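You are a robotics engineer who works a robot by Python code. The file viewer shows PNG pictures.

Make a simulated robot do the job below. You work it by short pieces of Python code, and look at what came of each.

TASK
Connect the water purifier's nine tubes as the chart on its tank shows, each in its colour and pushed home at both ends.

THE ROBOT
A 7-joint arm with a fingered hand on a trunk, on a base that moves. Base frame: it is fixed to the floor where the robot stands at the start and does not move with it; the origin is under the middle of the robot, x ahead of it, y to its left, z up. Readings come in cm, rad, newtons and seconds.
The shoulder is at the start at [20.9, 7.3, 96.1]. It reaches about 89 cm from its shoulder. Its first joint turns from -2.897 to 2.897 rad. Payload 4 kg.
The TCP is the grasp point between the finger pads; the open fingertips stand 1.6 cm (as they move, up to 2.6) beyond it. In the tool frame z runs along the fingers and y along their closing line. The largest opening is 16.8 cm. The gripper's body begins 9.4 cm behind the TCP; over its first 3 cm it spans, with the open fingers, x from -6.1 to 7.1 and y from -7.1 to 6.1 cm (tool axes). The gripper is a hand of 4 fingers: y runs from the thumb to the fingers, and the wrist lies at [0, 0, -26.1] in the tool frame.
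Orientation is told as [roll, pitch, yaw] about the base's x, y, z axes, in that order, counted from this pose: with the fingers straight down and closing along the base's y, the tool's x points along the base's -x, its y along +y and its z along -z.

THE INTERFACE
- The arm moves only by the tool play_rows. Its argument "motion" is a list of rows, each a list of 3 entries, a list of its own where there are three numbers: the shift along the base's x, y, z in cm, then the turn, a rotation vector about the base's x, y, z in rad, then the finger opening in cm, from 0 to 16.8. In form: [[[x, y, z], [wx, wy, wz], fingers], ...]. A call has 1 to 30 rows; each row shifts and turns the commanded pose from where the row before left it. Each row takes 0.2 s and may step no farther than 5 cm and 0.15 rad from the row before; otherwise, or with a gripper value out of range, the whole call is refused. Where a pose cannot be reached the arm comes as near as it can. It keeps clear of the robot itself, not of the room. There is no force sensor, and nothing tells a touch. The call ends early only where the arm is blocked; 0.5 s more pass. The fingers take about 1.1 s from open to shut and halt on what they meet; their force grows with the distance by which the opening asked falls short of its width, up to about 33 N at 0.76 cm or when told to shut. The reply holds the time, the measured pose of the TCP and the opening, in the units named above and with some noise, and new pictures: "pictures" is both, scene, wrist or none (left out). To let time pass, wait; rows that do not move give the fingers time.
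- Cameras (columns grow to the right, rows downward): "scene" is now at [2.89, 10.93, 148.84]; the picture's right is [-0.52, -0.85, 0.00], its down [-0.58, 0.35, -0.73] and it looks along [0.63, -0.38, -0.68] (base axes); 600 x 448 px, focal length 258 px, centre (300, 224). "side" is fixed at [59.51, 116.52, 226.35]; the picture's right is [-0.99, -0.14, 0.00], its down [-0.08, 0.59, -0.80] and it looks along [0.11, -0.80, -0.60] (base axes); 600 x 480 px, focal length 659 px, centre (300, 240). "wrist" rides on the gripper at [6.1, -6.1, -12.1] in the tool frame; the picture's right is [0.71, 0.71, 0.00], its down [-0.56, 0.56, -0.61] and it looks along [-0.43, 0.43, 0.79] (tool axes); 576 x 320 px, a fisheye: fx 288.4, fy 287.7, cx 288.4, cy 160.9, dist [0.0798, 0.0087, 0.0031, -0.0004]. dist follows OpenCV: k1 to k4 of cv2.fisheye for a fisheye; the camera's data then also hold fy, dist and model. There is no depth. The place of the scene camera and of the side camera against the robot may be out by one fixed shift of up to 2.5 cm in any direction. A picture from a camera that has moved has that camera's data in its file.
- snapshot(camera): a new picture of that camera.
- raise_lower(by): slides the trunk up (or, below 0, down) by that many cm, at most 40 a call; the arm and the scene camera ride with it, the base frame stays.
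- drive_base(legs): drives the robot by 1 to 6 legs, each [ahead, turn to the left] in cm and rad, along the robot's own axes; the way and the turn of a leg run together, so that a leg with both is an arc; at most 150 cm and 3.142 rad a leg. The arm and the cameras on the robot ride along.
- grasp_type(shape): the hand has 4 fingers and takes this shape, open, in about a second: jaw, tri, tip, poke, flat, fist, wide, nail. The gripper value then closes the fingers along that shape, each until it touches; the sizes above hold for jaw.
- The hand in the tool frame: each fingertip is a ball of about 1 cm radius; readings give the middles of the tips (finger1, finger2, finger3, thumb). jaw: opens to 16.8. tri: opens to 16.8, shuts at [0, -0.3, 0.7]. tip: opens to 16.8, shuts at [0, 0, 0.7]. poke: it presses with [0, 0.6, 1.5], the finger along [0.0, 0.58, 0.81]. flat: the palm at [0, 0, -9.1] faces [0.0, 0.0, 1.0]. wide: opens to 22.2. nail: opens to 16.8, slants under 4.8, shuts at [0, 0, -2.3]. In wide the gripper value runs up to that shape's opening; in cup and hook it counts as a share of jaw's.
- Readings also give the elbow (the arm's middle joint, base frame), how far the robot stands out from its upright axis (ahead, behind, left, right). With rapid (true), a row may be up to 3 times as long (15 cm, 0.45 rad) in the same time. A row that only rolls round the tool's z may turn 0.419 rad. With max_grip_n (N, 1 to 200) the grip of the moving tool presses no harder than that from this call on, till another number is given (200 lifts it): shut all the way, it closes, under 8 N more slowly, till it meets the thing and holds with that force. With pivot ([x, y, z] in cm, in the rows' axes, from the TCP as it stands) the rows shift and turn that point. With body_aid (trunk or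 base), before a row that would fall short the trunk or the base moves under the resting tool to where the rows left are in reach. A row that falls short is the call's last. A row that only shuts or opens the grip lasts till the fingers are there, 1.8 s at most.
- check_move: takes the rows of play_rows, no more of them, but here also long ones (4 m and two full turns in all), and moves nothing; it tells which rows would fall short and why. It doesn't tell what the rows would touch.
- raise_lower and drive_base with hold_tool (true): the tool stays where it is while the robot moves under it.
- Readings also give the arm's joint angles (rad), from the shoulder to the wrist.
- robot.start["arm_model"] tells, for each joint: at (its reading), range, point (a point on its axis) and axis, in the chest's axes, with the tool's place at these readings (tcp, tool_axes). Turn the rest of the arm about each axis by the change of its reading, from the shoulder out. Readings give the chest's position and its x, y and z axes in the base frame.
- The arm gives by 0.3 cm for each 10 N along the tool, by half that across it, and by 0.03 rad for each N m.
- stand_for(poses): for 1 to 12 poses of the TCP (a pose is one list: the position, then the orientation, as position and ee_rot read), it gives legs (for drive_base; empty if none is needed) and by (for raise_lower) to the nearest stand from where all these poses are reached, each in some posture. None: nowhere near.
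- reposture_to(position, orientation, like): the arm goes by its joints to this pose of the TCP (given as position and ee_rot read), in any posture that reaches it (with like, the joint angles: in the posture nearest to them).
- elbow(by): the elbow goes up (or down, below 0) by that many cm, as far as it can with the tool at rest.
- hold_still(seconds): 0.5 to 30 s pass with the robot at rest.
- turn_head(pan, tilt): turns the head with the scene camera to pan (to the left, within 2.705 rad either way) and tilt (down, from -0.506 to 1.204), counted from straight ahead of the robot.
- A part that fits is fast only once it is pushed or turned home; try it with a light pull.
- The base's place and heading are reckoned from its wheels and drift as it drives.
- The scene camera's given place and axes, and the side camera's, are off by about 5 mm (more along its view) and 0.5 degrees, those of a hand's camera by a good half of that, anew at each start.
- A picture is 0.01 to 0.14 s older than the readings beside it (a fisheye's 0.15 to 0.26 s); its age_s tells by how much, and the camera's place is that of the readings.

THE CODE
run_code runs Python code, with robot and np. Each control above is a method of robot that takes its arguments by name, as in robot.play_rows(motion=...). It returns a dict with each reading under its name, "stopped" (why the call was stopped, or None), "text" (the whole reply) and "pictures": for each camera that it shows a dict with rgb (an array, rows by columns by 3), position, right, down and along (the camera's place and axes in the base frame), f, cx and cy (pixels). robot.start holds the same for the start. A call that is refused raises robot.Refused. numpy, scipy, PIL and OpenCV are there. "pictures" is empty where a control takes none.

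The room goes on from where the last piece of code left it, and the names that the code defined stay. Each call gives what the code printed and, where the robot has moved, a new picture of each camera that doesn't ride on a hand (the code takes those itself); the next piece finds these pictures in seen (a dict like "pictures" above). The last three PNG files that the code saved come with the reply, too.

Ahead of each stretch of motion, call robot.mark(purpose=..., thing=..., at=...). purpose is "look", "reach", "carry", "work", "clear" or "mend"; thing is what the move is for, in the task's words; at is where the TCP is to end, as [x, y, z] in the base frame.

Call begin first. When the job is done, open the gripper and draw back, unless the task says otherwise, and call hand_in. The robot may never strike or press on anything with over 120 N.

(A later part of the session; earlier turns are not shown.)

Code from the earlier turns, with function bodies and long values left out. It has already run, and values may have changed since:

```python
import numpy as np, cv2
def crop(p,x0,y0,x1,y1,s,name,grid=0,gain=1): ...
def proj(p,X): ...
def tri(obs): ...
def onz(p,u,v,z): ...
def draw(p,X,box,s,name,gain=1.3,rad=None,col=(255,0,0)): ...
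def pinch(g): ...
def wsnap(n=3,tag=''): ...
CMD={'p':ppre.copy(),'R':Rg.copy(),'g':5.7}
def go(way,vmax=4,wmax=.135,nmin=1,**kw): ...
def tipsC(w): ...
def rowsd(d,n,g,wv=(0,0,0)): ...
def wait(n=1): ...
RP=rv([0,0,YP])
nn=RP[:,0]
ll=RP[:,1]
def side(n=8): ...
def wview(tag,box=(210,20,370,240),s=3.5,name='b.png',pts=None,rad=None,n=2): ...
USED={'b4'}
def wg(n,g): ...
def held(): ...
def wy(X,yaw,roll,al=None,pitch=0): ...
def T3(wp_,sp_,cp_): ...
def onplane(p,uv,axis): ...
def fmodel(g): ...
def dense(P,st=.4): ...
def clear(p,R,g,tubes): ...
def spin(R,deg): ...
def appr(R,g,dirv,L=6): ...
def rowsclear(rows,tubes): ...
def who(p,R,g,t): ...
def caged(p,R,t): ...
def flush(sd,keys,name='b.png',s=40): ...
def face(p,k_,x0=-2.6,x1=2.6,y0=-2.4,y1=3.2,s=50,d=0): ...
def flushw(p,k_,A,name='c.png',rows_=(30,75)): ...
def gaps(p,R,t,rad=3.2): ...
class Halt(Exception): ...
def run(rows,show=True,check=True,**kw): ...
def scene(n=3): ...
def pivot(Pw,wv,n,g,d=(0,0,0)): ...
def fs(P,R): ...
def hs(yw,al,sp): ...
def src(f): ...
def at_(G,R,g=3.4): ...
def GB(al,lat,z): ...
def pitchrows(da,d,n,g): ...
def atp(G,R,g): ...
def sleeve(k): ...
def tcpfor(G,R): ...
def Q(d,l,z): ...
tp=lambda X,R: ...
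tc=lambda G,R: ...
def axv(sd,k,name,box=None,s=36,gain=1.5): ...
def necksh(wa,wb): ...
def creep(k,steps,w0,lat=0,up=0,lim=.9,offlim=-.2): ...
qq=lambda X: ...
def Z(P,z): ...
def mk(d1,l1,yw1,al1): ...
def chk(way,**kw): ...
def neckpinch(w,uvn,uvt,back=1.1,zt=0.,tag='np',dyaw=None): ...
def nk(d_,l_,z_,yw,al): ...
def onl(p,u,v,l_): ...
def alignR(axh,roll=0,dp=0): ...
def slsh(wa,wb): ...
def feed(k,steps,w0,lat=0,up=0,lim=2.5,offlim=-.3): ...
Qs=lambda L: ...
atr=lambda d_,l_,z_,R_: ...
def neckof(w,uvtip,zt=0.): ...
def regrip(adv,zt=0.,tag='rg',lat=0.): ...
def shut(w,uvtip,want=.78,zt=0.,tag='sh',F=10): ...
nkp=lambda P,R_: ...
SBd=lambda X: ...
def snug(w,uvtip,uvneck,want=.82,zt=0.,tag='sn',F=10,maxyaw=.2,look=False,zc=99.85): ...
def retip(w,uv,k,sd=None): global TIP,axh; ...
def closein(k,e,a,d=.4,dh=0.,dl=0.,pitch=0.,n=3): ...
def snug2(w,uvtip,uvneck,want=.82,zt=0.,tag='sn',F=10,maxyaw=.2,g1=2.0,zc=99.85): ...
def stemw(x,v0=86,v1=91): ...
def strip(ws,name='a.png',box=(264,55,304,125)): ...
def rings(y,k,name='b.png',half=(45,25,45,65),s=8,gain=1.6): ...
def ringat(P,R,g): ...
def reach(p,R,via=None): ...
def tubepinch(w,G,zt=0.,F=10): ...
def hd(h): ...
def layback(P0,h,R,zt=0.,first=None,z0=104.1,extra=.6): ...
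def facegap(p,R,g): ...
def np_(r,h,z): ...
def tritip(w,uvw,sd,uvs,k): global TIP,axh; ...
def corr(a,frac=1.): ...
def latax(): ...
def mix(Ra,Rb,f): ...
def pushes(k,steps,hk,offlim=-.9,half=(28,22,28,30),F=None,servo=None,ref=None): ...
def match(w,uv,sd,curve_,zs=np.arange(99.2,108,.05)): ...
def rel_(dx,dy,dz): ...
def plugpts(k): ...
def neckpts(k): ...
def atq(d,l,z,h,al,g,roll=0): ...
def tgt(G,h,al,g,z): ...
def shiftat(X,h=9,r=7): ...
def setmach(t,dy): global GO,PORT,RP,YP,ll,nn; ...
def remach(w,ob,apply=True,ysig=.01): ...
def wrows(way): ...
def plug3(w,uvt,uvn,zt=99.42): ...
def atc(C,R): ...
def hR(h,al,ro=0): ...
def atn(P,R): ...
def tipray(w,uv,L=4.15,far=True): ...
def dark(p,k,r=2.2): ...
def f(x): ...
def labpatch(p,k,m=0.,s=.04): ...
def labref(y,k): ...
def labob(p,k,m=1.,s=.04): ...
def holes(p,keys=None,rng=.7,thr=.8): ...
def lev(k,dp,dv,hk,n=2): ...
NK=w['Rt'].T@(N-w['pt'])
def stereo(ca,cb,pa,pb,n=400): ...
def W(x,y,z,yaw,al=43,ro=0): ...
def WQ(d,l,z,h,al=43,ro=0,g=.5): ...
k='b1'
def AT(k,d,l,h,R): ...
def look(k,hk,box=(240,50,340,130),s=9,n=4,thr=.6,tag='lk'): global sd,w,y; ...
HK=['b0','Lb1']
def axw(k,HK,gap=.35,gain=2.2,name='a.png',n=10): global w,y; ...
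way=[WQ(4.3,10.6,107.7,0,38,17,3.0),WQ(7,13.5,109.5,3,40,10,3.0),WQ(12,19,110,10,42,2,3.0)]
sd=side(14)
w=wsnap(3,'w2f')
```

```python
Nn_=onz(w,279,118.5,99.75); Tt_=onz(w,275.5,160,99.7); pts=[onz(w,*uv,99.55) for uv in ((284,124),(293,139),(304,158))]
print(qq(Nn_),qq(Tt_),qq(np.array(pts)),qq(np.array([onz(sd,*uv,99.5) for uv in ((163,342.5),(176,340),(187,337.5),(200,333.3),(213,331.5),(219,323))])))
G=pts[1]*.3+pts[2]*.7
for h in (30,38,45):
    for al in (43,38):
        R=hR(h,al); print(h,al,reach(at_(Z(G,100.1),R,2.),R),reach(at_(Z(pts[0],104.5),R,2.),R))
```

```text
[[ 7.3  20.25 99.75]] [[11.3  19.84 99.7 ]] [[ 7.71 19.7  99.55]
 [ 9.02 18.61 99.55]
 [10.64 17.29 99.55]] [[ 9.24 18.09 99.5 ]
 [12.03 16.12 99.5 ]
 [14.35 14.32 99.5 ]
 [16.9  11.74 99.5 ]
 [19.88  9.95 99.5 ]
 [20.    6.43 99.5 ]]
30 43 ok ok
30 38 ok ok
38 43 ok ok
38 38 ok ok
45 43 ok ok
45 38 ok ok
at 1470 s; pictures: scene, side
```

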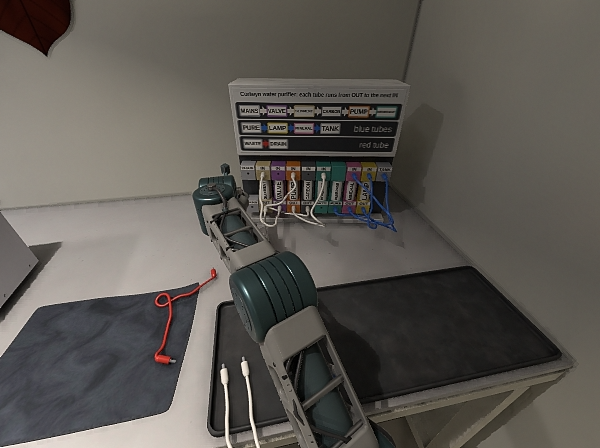

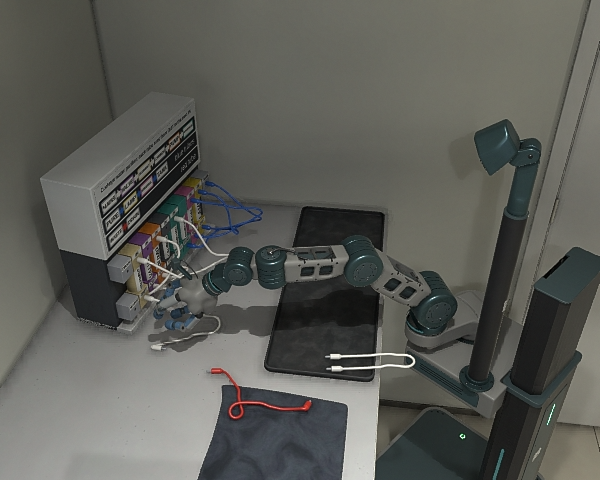

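```python
G=pts[1]*.25+pts[2]*.75
robot.mark(purpose='mend',thing='white tube, folded loose end',at=[float(x) for x in Z(G,101.5)])
off=np.array([-.3,-.45,0])
way=[tgt(G-1.0*hd(22),20,43,2.0,104),tgt(G,24,43,2.0,101.2)]
go(way,vmax=3,wmax=.09,show=False); run(wait(2),show=False)
w=wview('w2g',box=(210,70,370,230),s=5,name='a.png'); print(qq(tipsC(w)),qq(G))
```

```text
[[  8.    17.13 102.88]
 [  9.72  16.38 100.98]
 [ 10.78  18.75 100.98]
 [  9.08  19.57 102.95]] [[10.23 17.62 99.55]]
at 1472 s; pictures: scene, side, a.png
```

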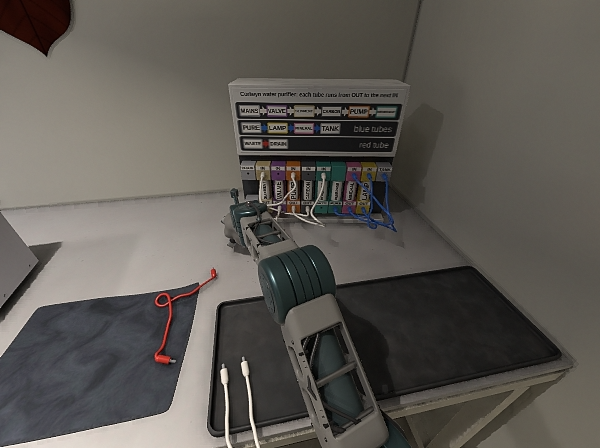

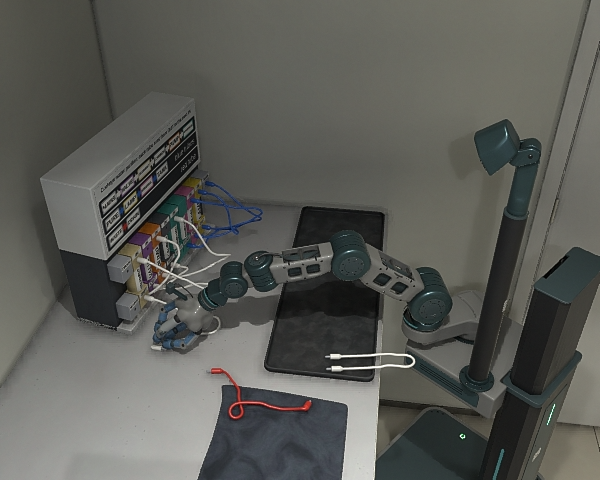

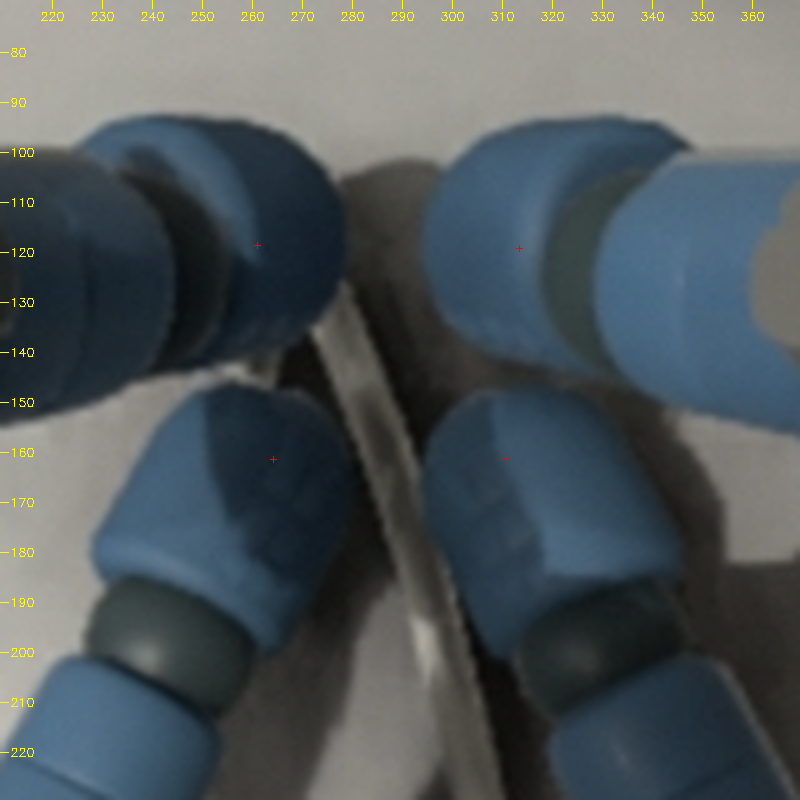

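```python
G=onz(w,289.5,168,99.5); print(qq(G)); Gc=tubepinch(w,G,F=12)
w=wview('w2h',box=(210,70,370,230),s=5,name='a.png'); print(qq(tipsC(w)))
```

```text
[[10.36 17.37 99.5 ]]
t 1473.8 d 1.79 g 0.99
[[  9.4   17.21 101.29]
 [ 10.18  16.52 100.12]
 [ 10.84  18.18 100.  ]
 [  9.93  18.55 101.24]]
at 1474 s; pictures: scene, side, a.png
```

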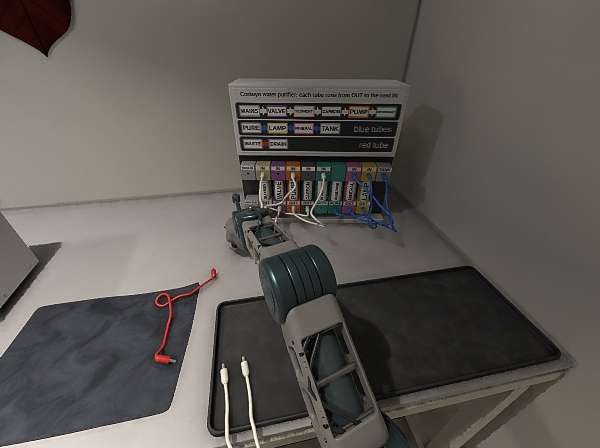

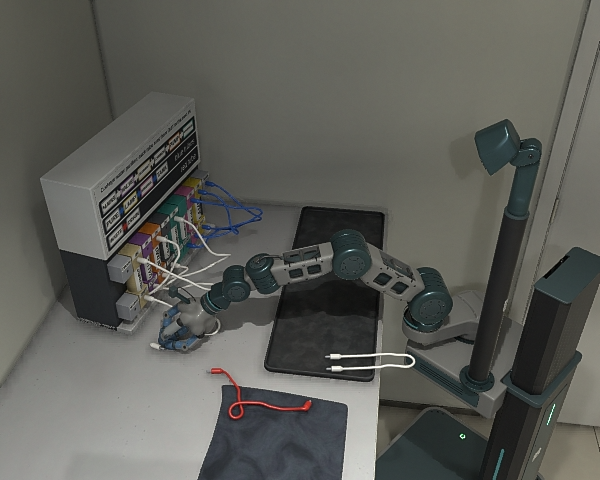

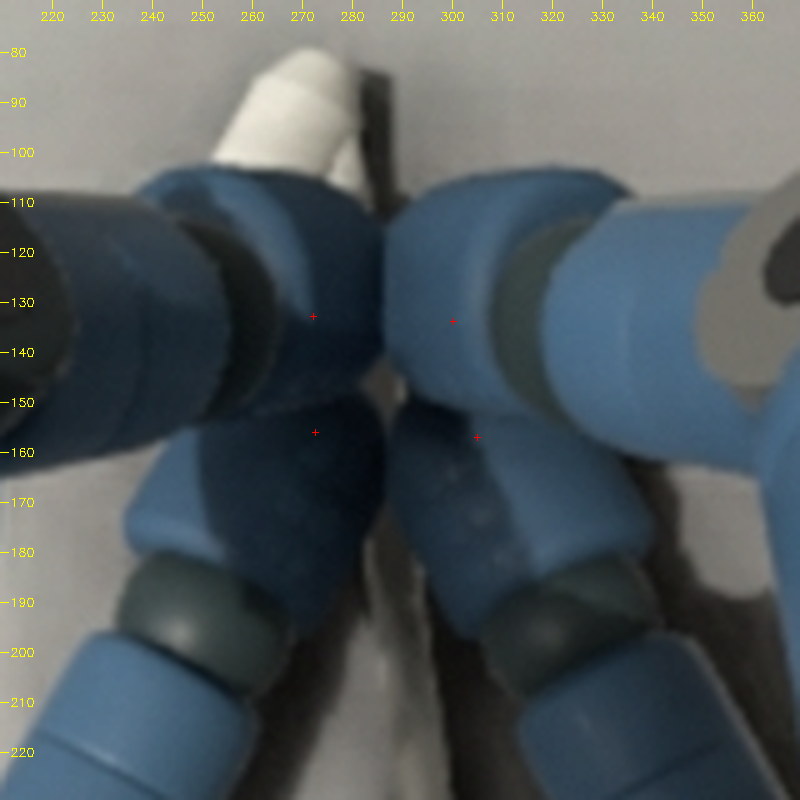

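```python
R=CMD['R']; P=CMD['p']+R@pinch(.5)
way=[(at_(P+[0,0,1.2],R,.5),R,.5),(at_(Z(P+1.0*hd(30),104),R,.5),R,.5),(at_(Z(P+2.0*hd(30),106.5),R,.5),R,.5)]
go(way,vmax=1.6,wmax=.07,show=False); run(wait(3),show=False); held()
w=wview('w2i',box=(210,50,370,230),s=4.5,name='a.png'); print(qq(tipsC(w)))
sd=side(12); u=np.round(proj(sd,tipsC(w).mean(0))).astype(int); draw(sd,tipsC(w),(u[0]-28,u[1]-15,u[0]+22,u[1]+35),16,'b.png',1.2)
```

```text
t 1476.4 d 1.67 g 0.85
[[  7.76  18.   107.46]
 [  8.54  17.46 106.2 ]
 [  9.24  18.98 106.21]
 [  8.32  19.36 107.44]]
at 1478 s; pictures: scene, side, a.png, b.png
```

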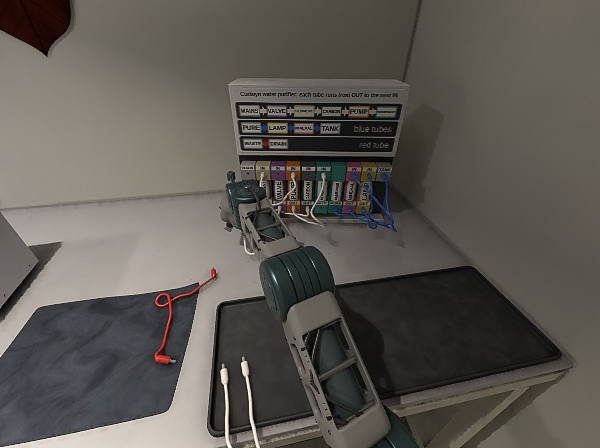

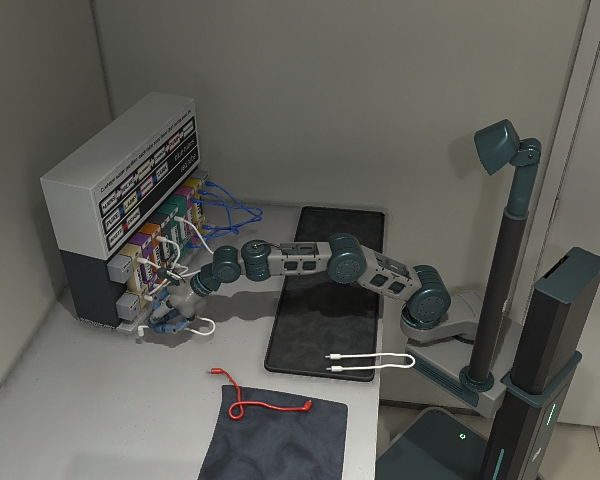

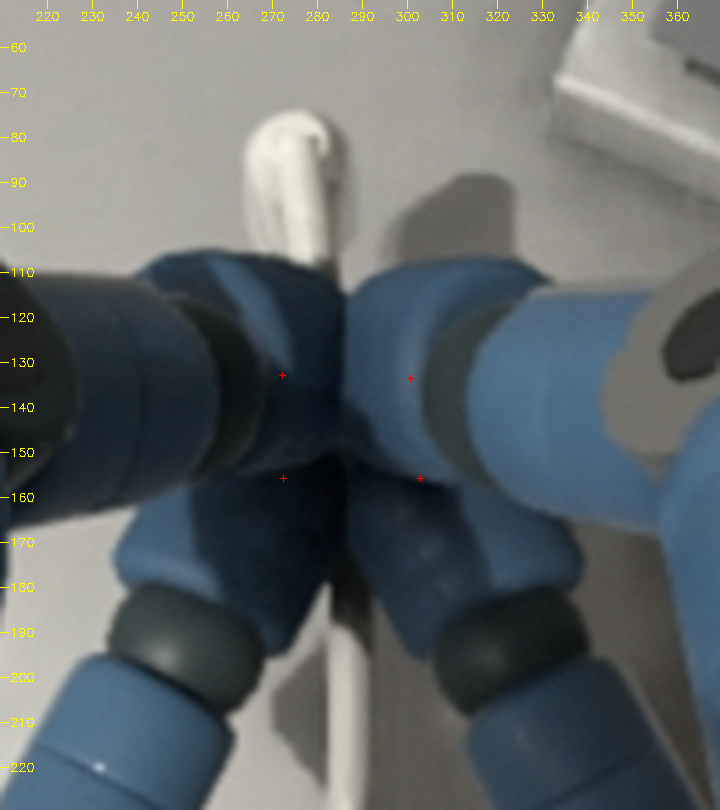

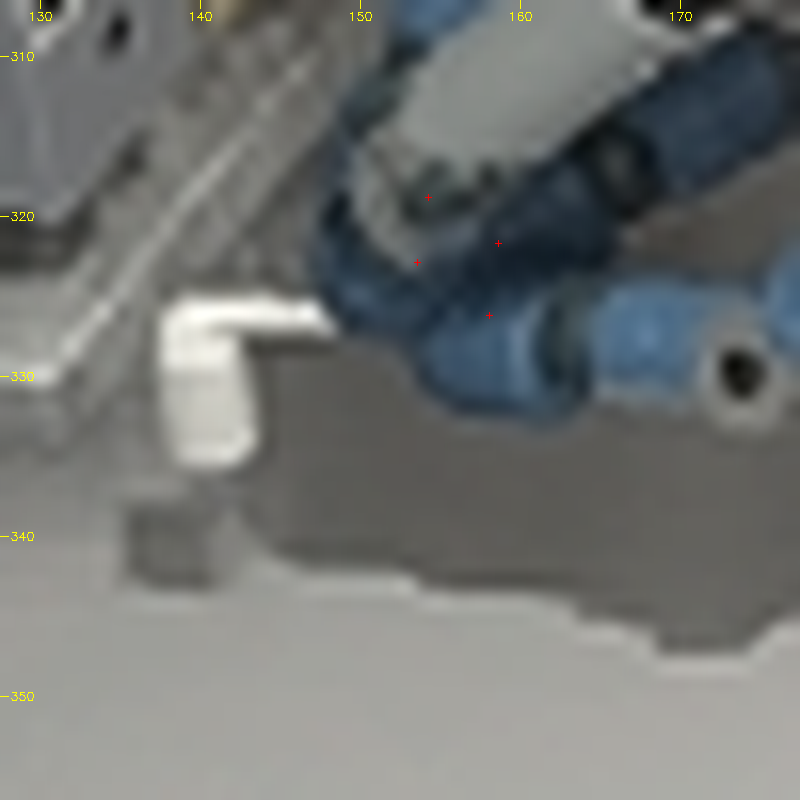

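```python
Nk,r1=tri([(w,277,80),(sd,139.3,326.5)]); Sf,r2=tri([(w,274,99),(sd,140.8,334.3)]); print(qq(Nk),r1,qq(Sf),r2)
R=CMD['R']; dn=Nk-CMD['p']; a=hd(28)
# neck path: tip comes down 2 cm ahead, then the neck goes back and down on an arc
Nt=Z(Nk+.8*a,103.3); way=[(Z(Nk+.8*a,104.2)-dn,R,.5),(Nt-dn,R,.5)]
for b,z in ((.9,103.1),(2.0,102.7),(3.1,101.8),(3.9,100.7),(4.5,99.95)): way.append((Z(Nt-b*a,z)-dn,R,.5))
print([(at_(p_,np.eye(3)*0,.5)+R@pinch(.5))[2].round(2) for p_,_,_ in way])
```

```text
[[  4.88  20.68 106.21]] [0.13, 0.13] [[  5.12  20.89 103.67]] [0.21, 0.21]
[np.float64(104.49), np.float64(103.59), np.float64(103.39), np.float64(102.99), np.float64(102.09), np.float64(100.99), np.float64(100.24)]
at 1478 s; pictures: none, as the robot has not moved
```

```python
way[-1]=(way[-1][0]+[0,0,-.15],R,.5)
go(way,vmax=1.3,wmax=.07,show=False); run(wait(2),show=False); held()
w=wview('w2j',box=(210,10,370,190),s=4.5,name='a.png'); print(qq(tipsC(w)))
sd=side(12); u=np.round(proj(sd,tipsC(w).mean(0))).astype(int); draw(sd,tipsC(w),(u[0]-35,u[1]-15,u[0]+15,u[1]+25),16,'b.png',1.2)
```

```text
t 1480.7 d 1.67 g 0.85
[[ 10.87  16.39 101.25]
 [ 11.66  15.85  99.99]
 [ 12.35  17.37 100.  ]
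 [ 11.43  17.75 101.23]]
at 1481 s; pictures: scene, side, a.png, b.png
```

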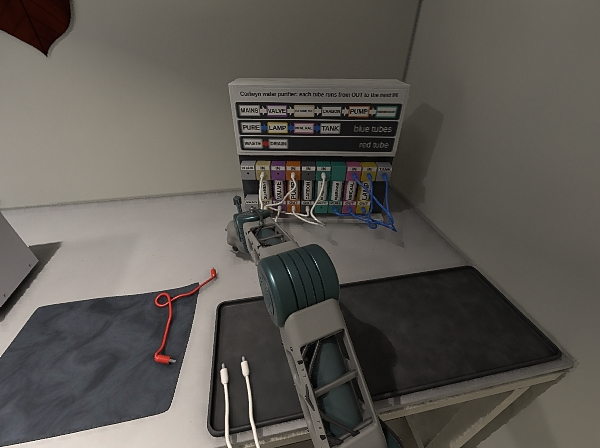

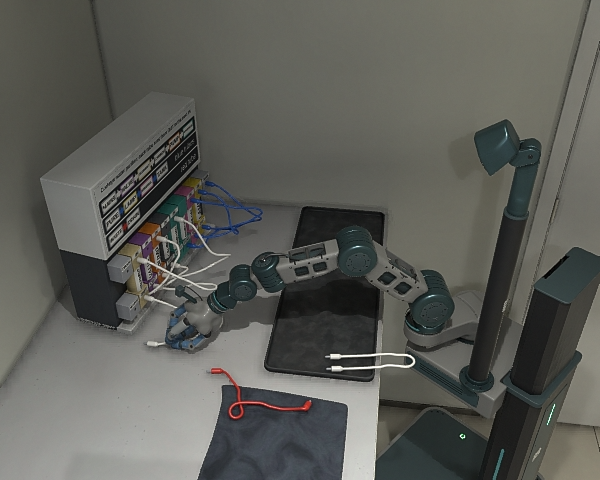

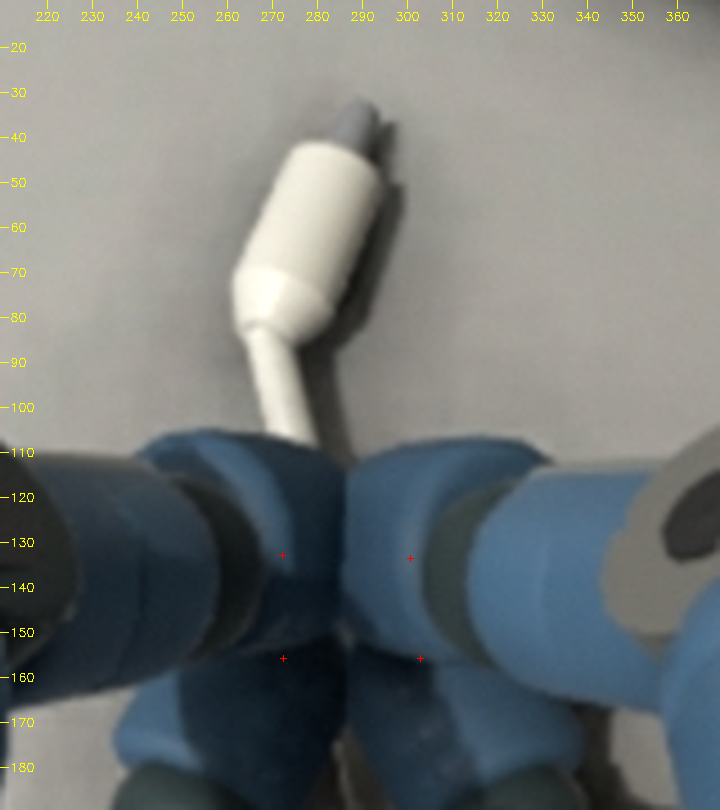

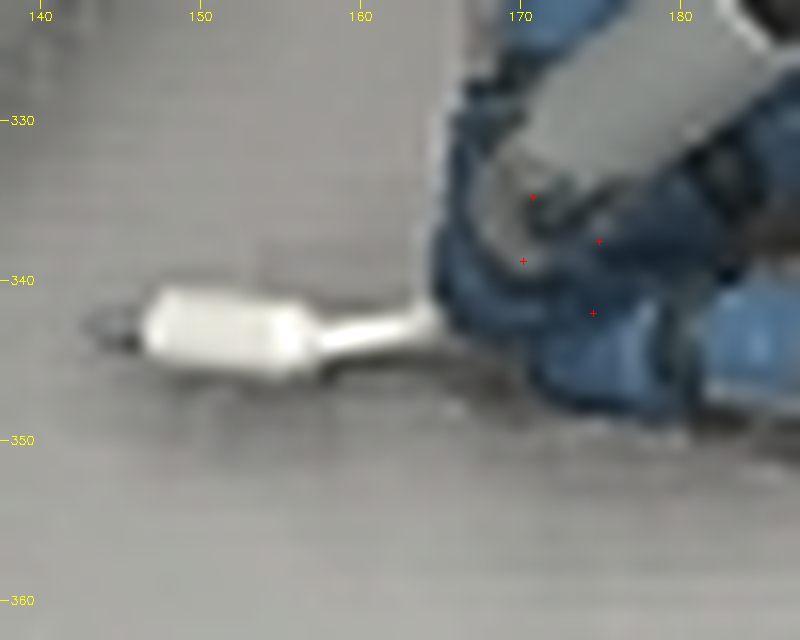

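```python
T,N=plug3(w,(290.5,33),(268.5,82),zt=99.55)
R=CMD['R']; P=CMD['p']+R@pinch(.5); p=at_(Z(P,100.3),R,2.6); d=p-CMD['p']
robot.mark(purpose='reach',thing='white tube, second plug',at=[float(x) for x in Z(N,101.5)])
run(rowsd(d*.5,1,1.4)+rowsd(d*.5,1,2.6)+wg(2,2.6),show=False,check=False)
off=np.array([-.3,-.45,0])
way=[tgt(Q(11.4,17.0,100),23,43,2.6,101.5),tgt(N-1.0*hd(25),16,43,2.6,101.9)]
go(way,vmax=2,wmax=.08,show=False); run(wait(2),show=False)
w=wview('w2k',box=(210,50,370,220),s=5,name='a.png'); print(qq(tipsC(w)))
```

```text
tip [[ 4.53 19.75 99.55]] neck [[  8.54  19.37 100.25]] L 4.09 3.72 head 5.4 pitch -9.9
[[  6.94  17.91 104.08]
 [  9.05  17.19 101.69]
 [  9.96  20.3  101.6 ]
 [  7.78  21.   104.04]]
at 1483 s; pictures: scene, side, a.png
```

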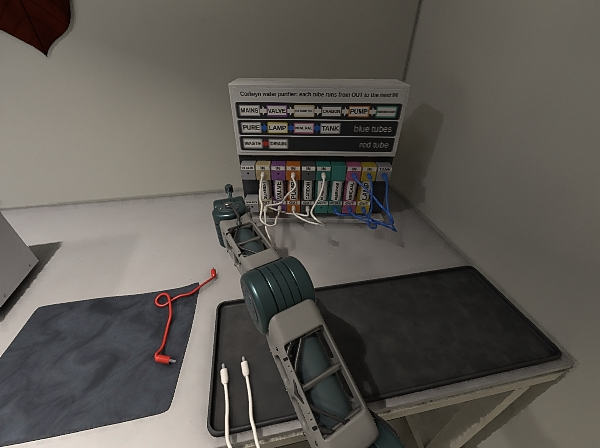

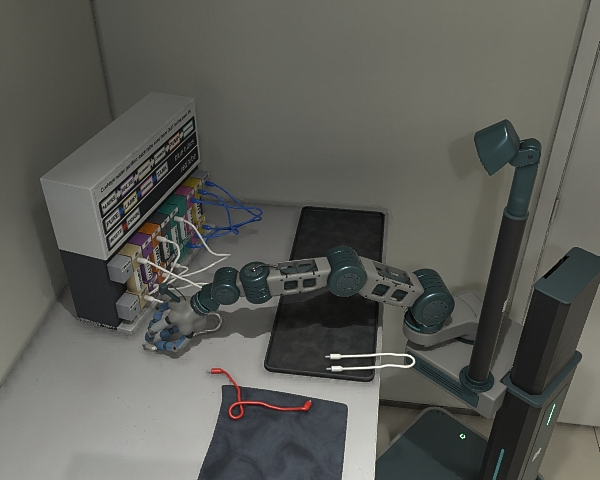

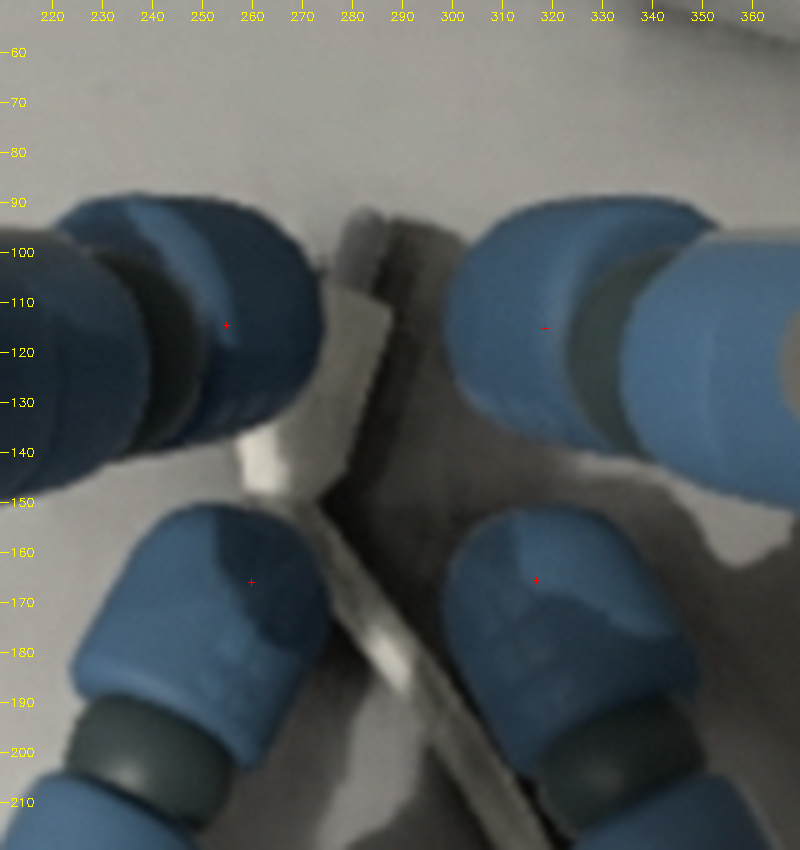

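```python
T,N=plug3(w,(283,93),(266,151),zt=99.7); N=onz(w,266,151,99.75)
off=(w['pt']+w['Rt']@pinch(2.6))-(CMD['p']+CMD['R']@pinch(2.6)); print(off); off[2]=0
G=N-.55*hd(16)+.33*hd(16-90)
way=[tgt(G+.3*hd(106),16,43,2.6,101.1),tgt(G+.15*hd(106),16,43,2.6,100.3)]
run(wrows(way)+wg(2,2.6),show=False,check=False)
w=wview('w2l',box=(210,50,370,220),s=5,name='a.png'); print(qq(tipsC(w)),qq(G))
```

```text
tip [[ 4.58 20.52 99.7 ]] neck [[ 8.68 20.48 99.5 ]] L 4.1 4.1 head 0.5 pitch 2.8
[-0.32 -0.57 -0.16]
[[  6.85  19.2  102.66]
 [  8.95  18.6  100.32]
 [  9.88  21.59 100.18]
 [  7.7   22.29 102.62]] [[ 9.16 19.98 99.75]]
at 1485 s; pictures: scene, side, a.png
```

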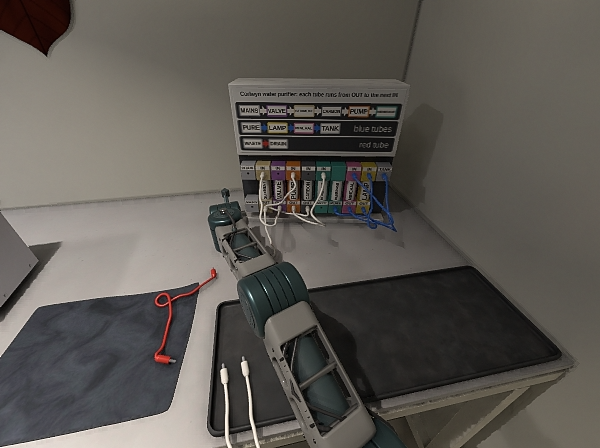

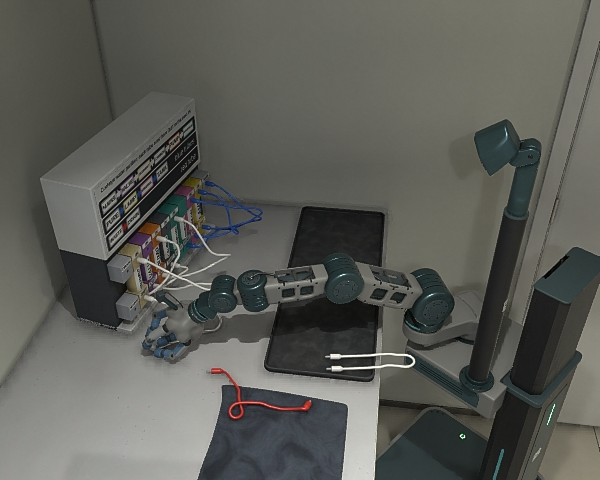

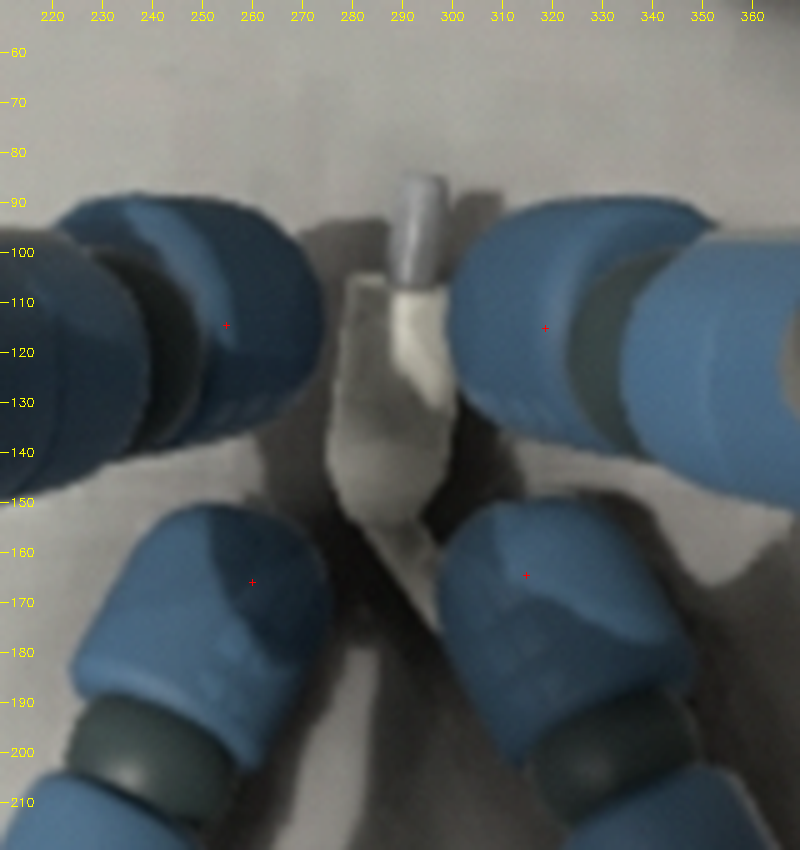

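```python
N=onz(w,287,154,99.7); print(qq(N))
off=(w['pt']+w['Rt']@pinch(2.6))-(CMD['p']+CMD['R']@pinch(2.6)); print(off); off[2]=0
m=tipsC(w)[1:3].mean(0); G=N-.55*hd(30)+.22*hd(30-90)
way=[tgt(m,18,43,2.6,100.9),tgt(G,25,43,2.6,100.95),tgt(G,30,43,2.6,100.85),tgt(G,30,43,2.6,100.25)]
run(wrows(way)+wg(2,2.6),show=False,check=False)
w=wview('w2m',box=(210,50,370,220),s=5,name='a.png'); print(qq(tipsC(w)),qq(G))
```

```text
[[ 8.69 20.32 99.7 ]]
[-0.48 -0.55  0.02]
[[  6.37  19.74 102.37]
 [  8.24  18.57 100.04]
 [  9.78  21.37 100.01]
 [  7.93  22.54 102.33]] [[ 9.06 19.85 99.7 ]]
at 1487 s; pictures: scene, side, a.png
```

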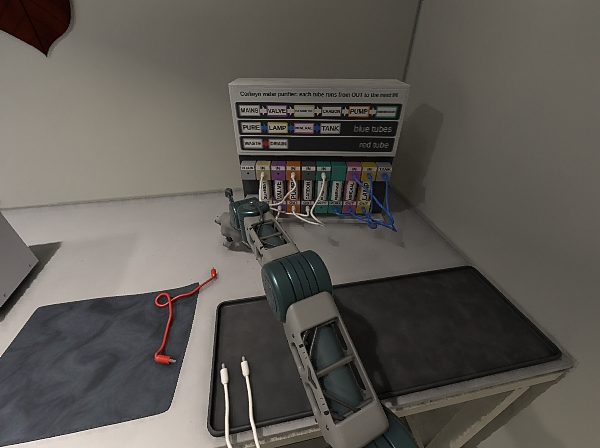

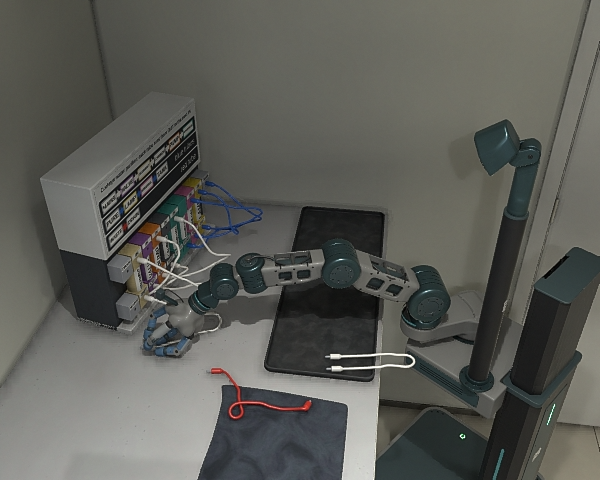

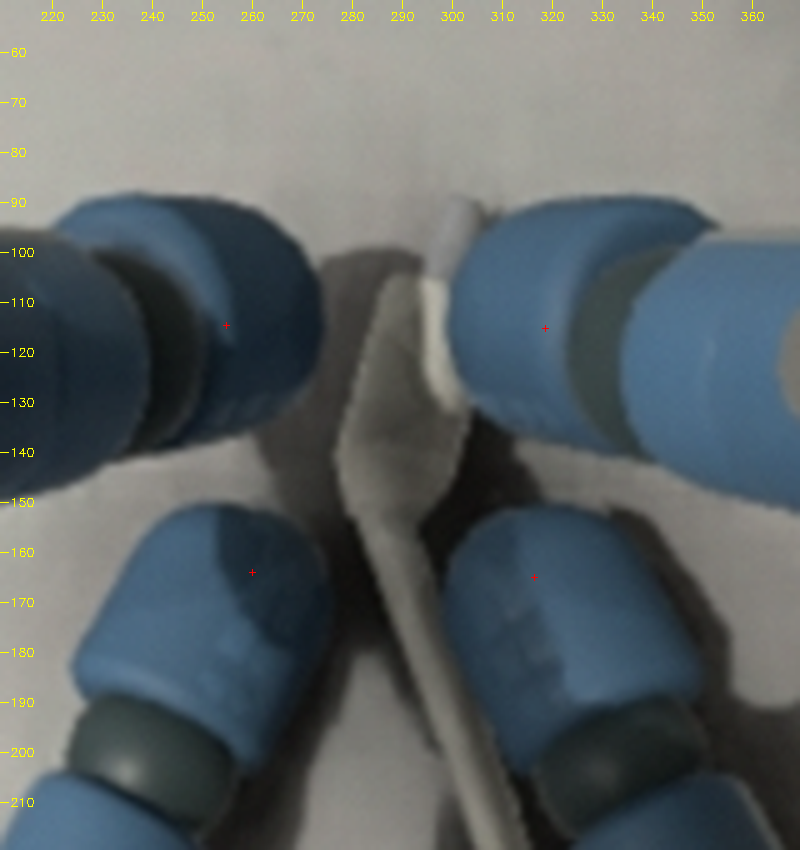

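```python
R=CMD['R']; P=CMD['p']+R@pinch(2.6); p2=at_(Z(P+.05*hd(-60),99.92),R,.5); d=p2-CMD['p']; print(d)
run(rowsd(d*.6,1,1.4)+rowsd(d*.4,1,.5)+wg(3,.5),max_grip_n=12,show=False,check=False); held()
w=wview('w2n',box=(230,50,350,200),s=5,name='a.png'); print(qq(tipsC(w))); wN=w
run(rowsd([0,0,.6],1,.5)+rowsd([0,0,2],2,.5)+wait(2),show=False,check=False); held()
w=wview('w2o',box=(230,50,350,200),s=5,name='b.png')
```

```text
[-0.47 -0.2  -0.87]
t 1487.9 d 1.84 g 0.87
[[  7.88  19.68 101.2 ]
 [  8.54  18.98 100.  ]
 [  9.51  20.55 100.02]
 [  8.5   20.85 101.24]]
t 1489.1 d 1.84 g 0.78
at 1489 s; pictures: scene, side, a.png, b.png
```

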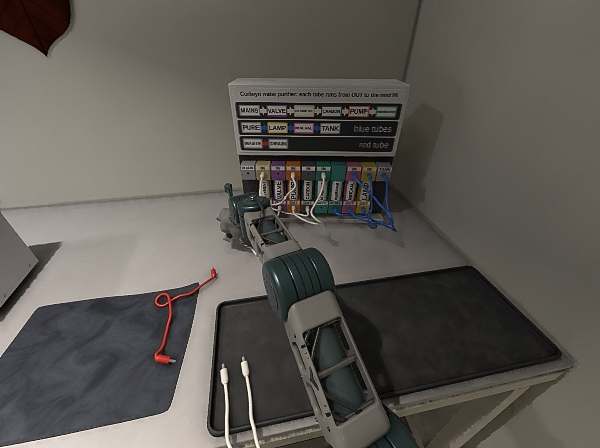

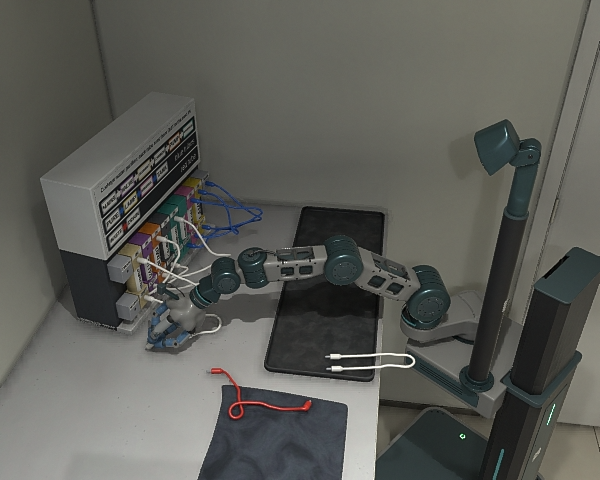

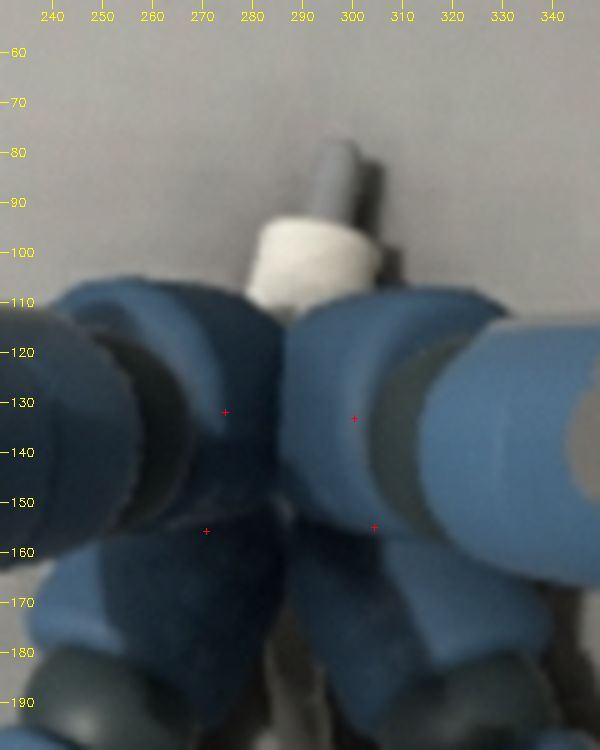

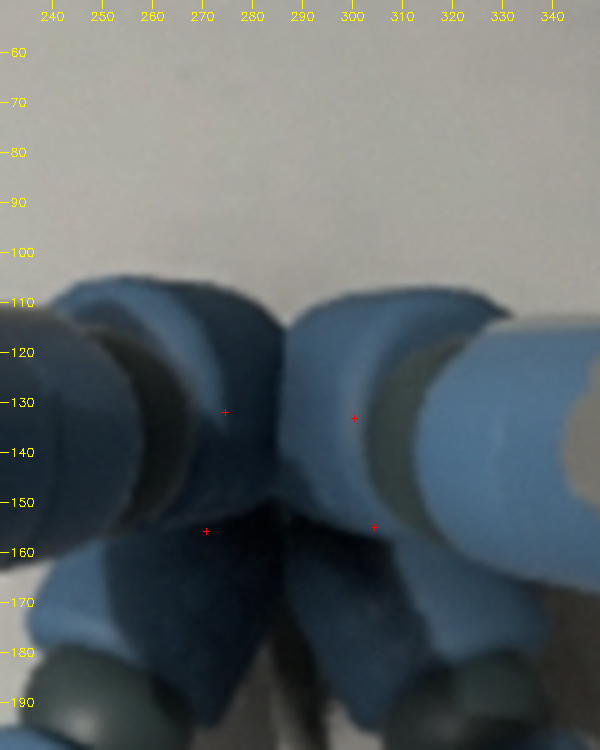

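```python
robot.mark(purpose='mend',thing='white tube, second plug',at=[float(x) for x in Q(9.5,19.5,101.3)])
a=hd(22)
run(rowsd(-.65*a+[0,0,-.9],1,.5)+rowsd(-.45*a+[0,0,-1.0],1,.5)+rowsd(-.15*a+[0,0,-.7],1,.5)+wait(1),show=False,check=False)
w=wview('w2p',box=(230,50,350,200),s=5,name='a.png'); print(qq(tipsC(w)))
R=CMD['R']; P=CMD['p']+R@pinch(.5); p=at_(Z(P,100.25),R,2.0); d=p-CMD['p']
run(rowsd(d*.6,1,1.4)+rowsd(d*.4,1,2.0)+wg(2,2.0),show=False,check=False)
w=wview('w2q',box=(230,50,350,200),s=5,name='b.png'); print(qq(tipsC(w)))
```

```text
[[  8.99  19.25 101.36]
 [  9.65  18.55 100.16]
 [ 10.62  20.12 100.18]
 [  9.61  20.43 101.4 ]]
[[  7.67  19.23 102.31]
 [  9.43  18.29 100.13]
 [ 10.91  20.69 100.33]
 [  9.14  21.72 102.21]]
at 1491 s; pictures: scene, side, a.png, b.png
```

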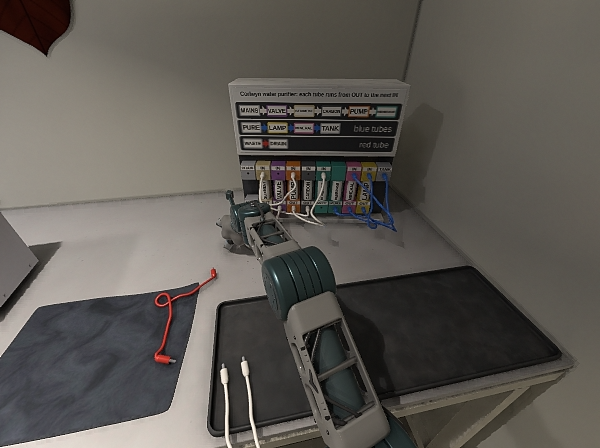

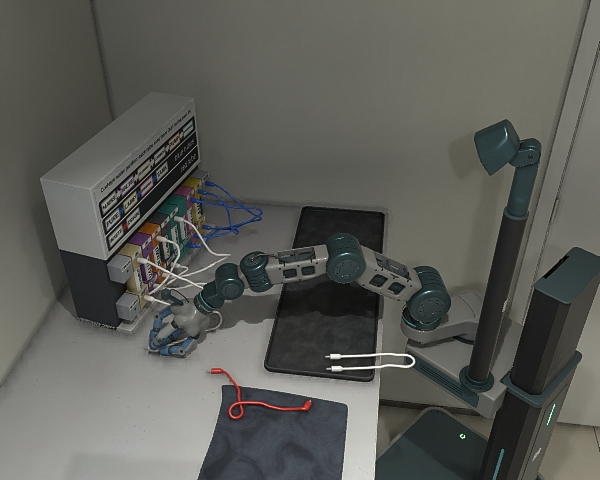

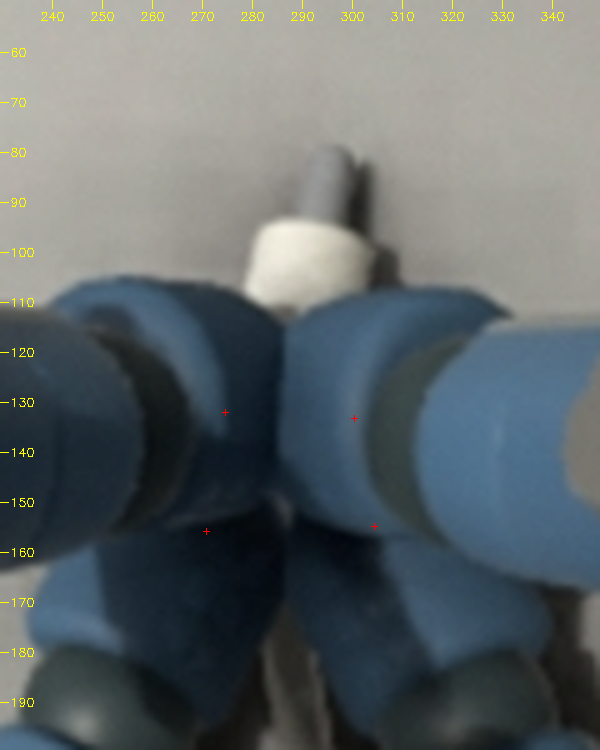

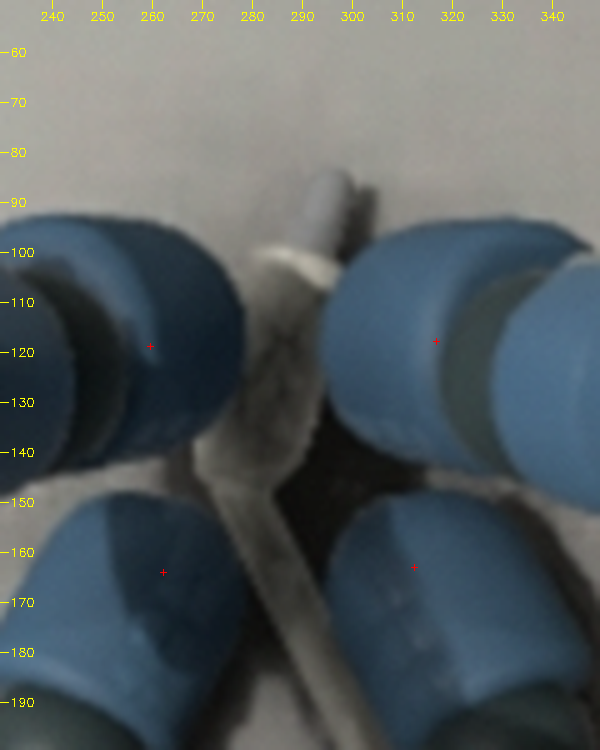

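```python
N=onz(w,278,147,99.75); m=tipsC(w)[1:3].mean(0); print(qq(N),qq(m))
off=(w['pt']+w['Rt']@pinch(2.0))-(CMD['p']+CMD['R']@pinch(2.0)); print(off); off[2]=0
G=N-.36*hd(28)+.15*hd(-62)
way=[tgt(G,28,43,2.0,100.2)]
run(wrows(way)+wg(2,2.0),show=False,check=False)
w=wview('w2r',box=(230,50,350,200),s=5,name='a.png'); print(qq(tipsC(w)),qq(G))
```

```text
[[ 9.54 20.49 99.75]] [[ 10.17  19.49 100.23]]
[-0.3  -0.36 -0.03]
[[  7.51  19.6  102.2 ]
 [  9.27  18.84 100.24]
 [ 10.69  21.16 100.21]
 [  8.89  22.13 102.09]] [[ 9.79 20.19 99.75]]
at 1492 s; pictures: scene, side, a.png
```

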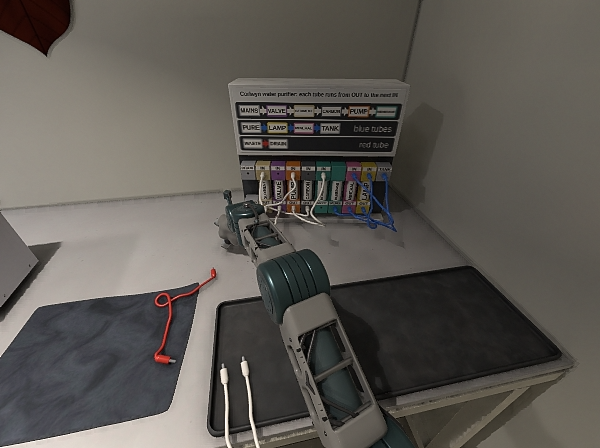

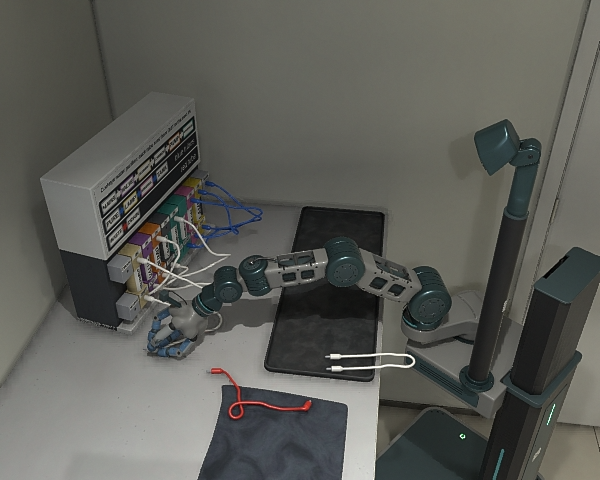

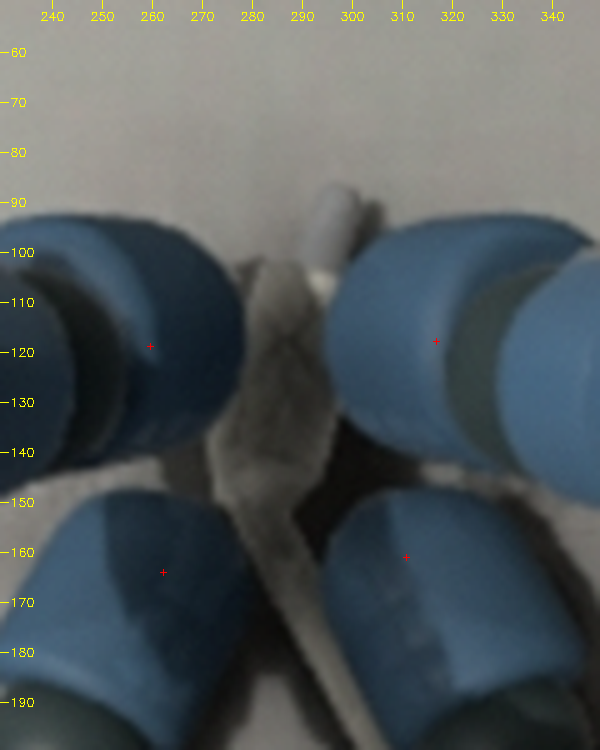

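```python
N=onz(w,281,150,99.75); off=(w['pt']+w['Rt']@pinch(2.0))-(CMD['p']+CMD['R']@pinch(2.0)); print(off,qq(N)); off[2]=0
m=tipsC(w)[1:3].mean(0); G=N-.25*hd(33)+.1*hd(-57)
way=[tgt(m,30,43,2.9,100.3),tgt(m,32,43,2.9,100.3),tgt(G,33,43,2.9,100.22)]
run(wrows(way)+wg(2,2.9),show=False,check=False)
w=wview('w2s',box=(230,50,350,200),s=5,name='a.png'); print(qq(tipsC(w)),qq(G))
```

```text
[-0.43 -0.51 -0.09] [[ 9.42 20.66 99.75]]
[[  6.64  20.19 102.47]
 [  8.63  18.81 100.05]
 [ 10.5   21.74 100.11]
 [  8.46  22.95 102.48]] [[ 9.58 20.44 99.75]]
at 1494 s; pictures: scene, side, a.png
```

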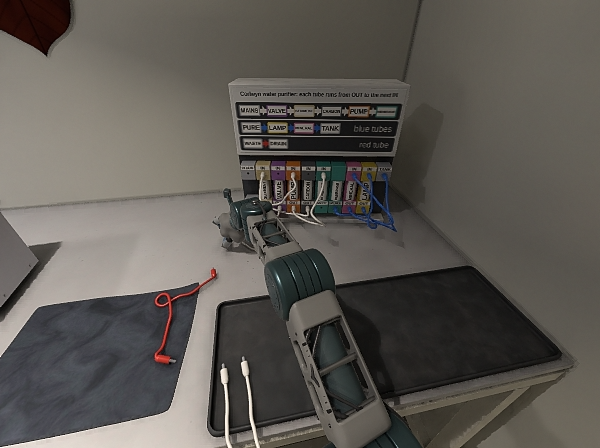

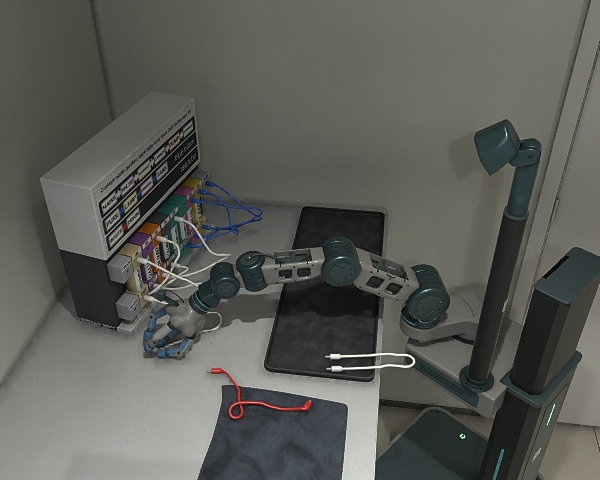

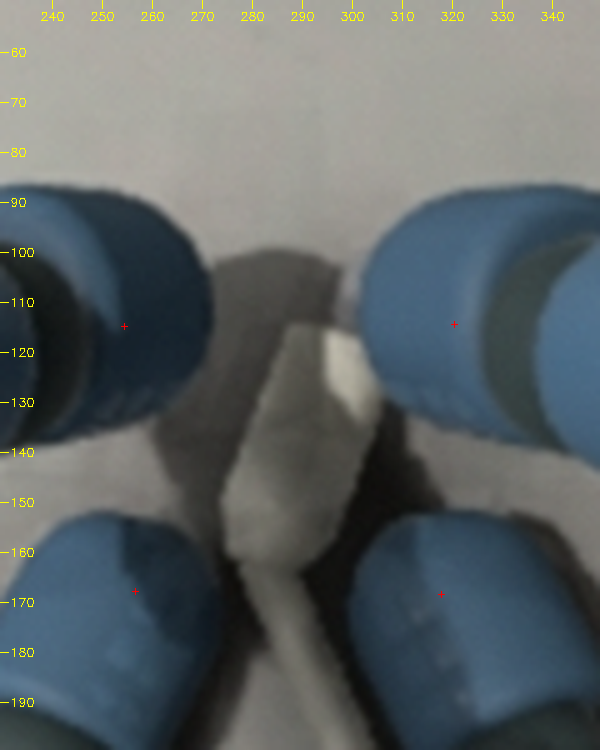

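```python
R=CMD['R']; P=CMD['p']+R@pinch(2.9); p2=at_(Z(P+.05*hd(33),99.92),R,.5); d=p2-CMD['p']; print(d)
run(rowsd(d*.6,1,1.5)+rowsd(d*.4,1,.5)+wg(3,.5),max_grip_n=14,show=False,check=False); held()
w=wview('w2t',box=(230,50,350,200),s=5,name='a.png'); print(qq(tipsC(w))); wN=w
run(rowsd([0,0,.5],1,.5)+rowsd([0,0,1],1,.5)+wait(2),show=False,check=False); held()
w=wview('w2u',box=(230,50,350,200),s=5,name='b.png')
```

```text
[-0.49 -0.19 -0.92]
t 1494.6 d 1.85 g 0.8
[[  8.38  20.38 101.27]
 [  9.26  19.73 100.05]
 [ 10.29  21.26  99.96]
 [  9.22  21.58 101.15]]
t 1495.9 d 1.97 g 0.69
at 1496 s; pictures: scene, side, a.png, b.png
```

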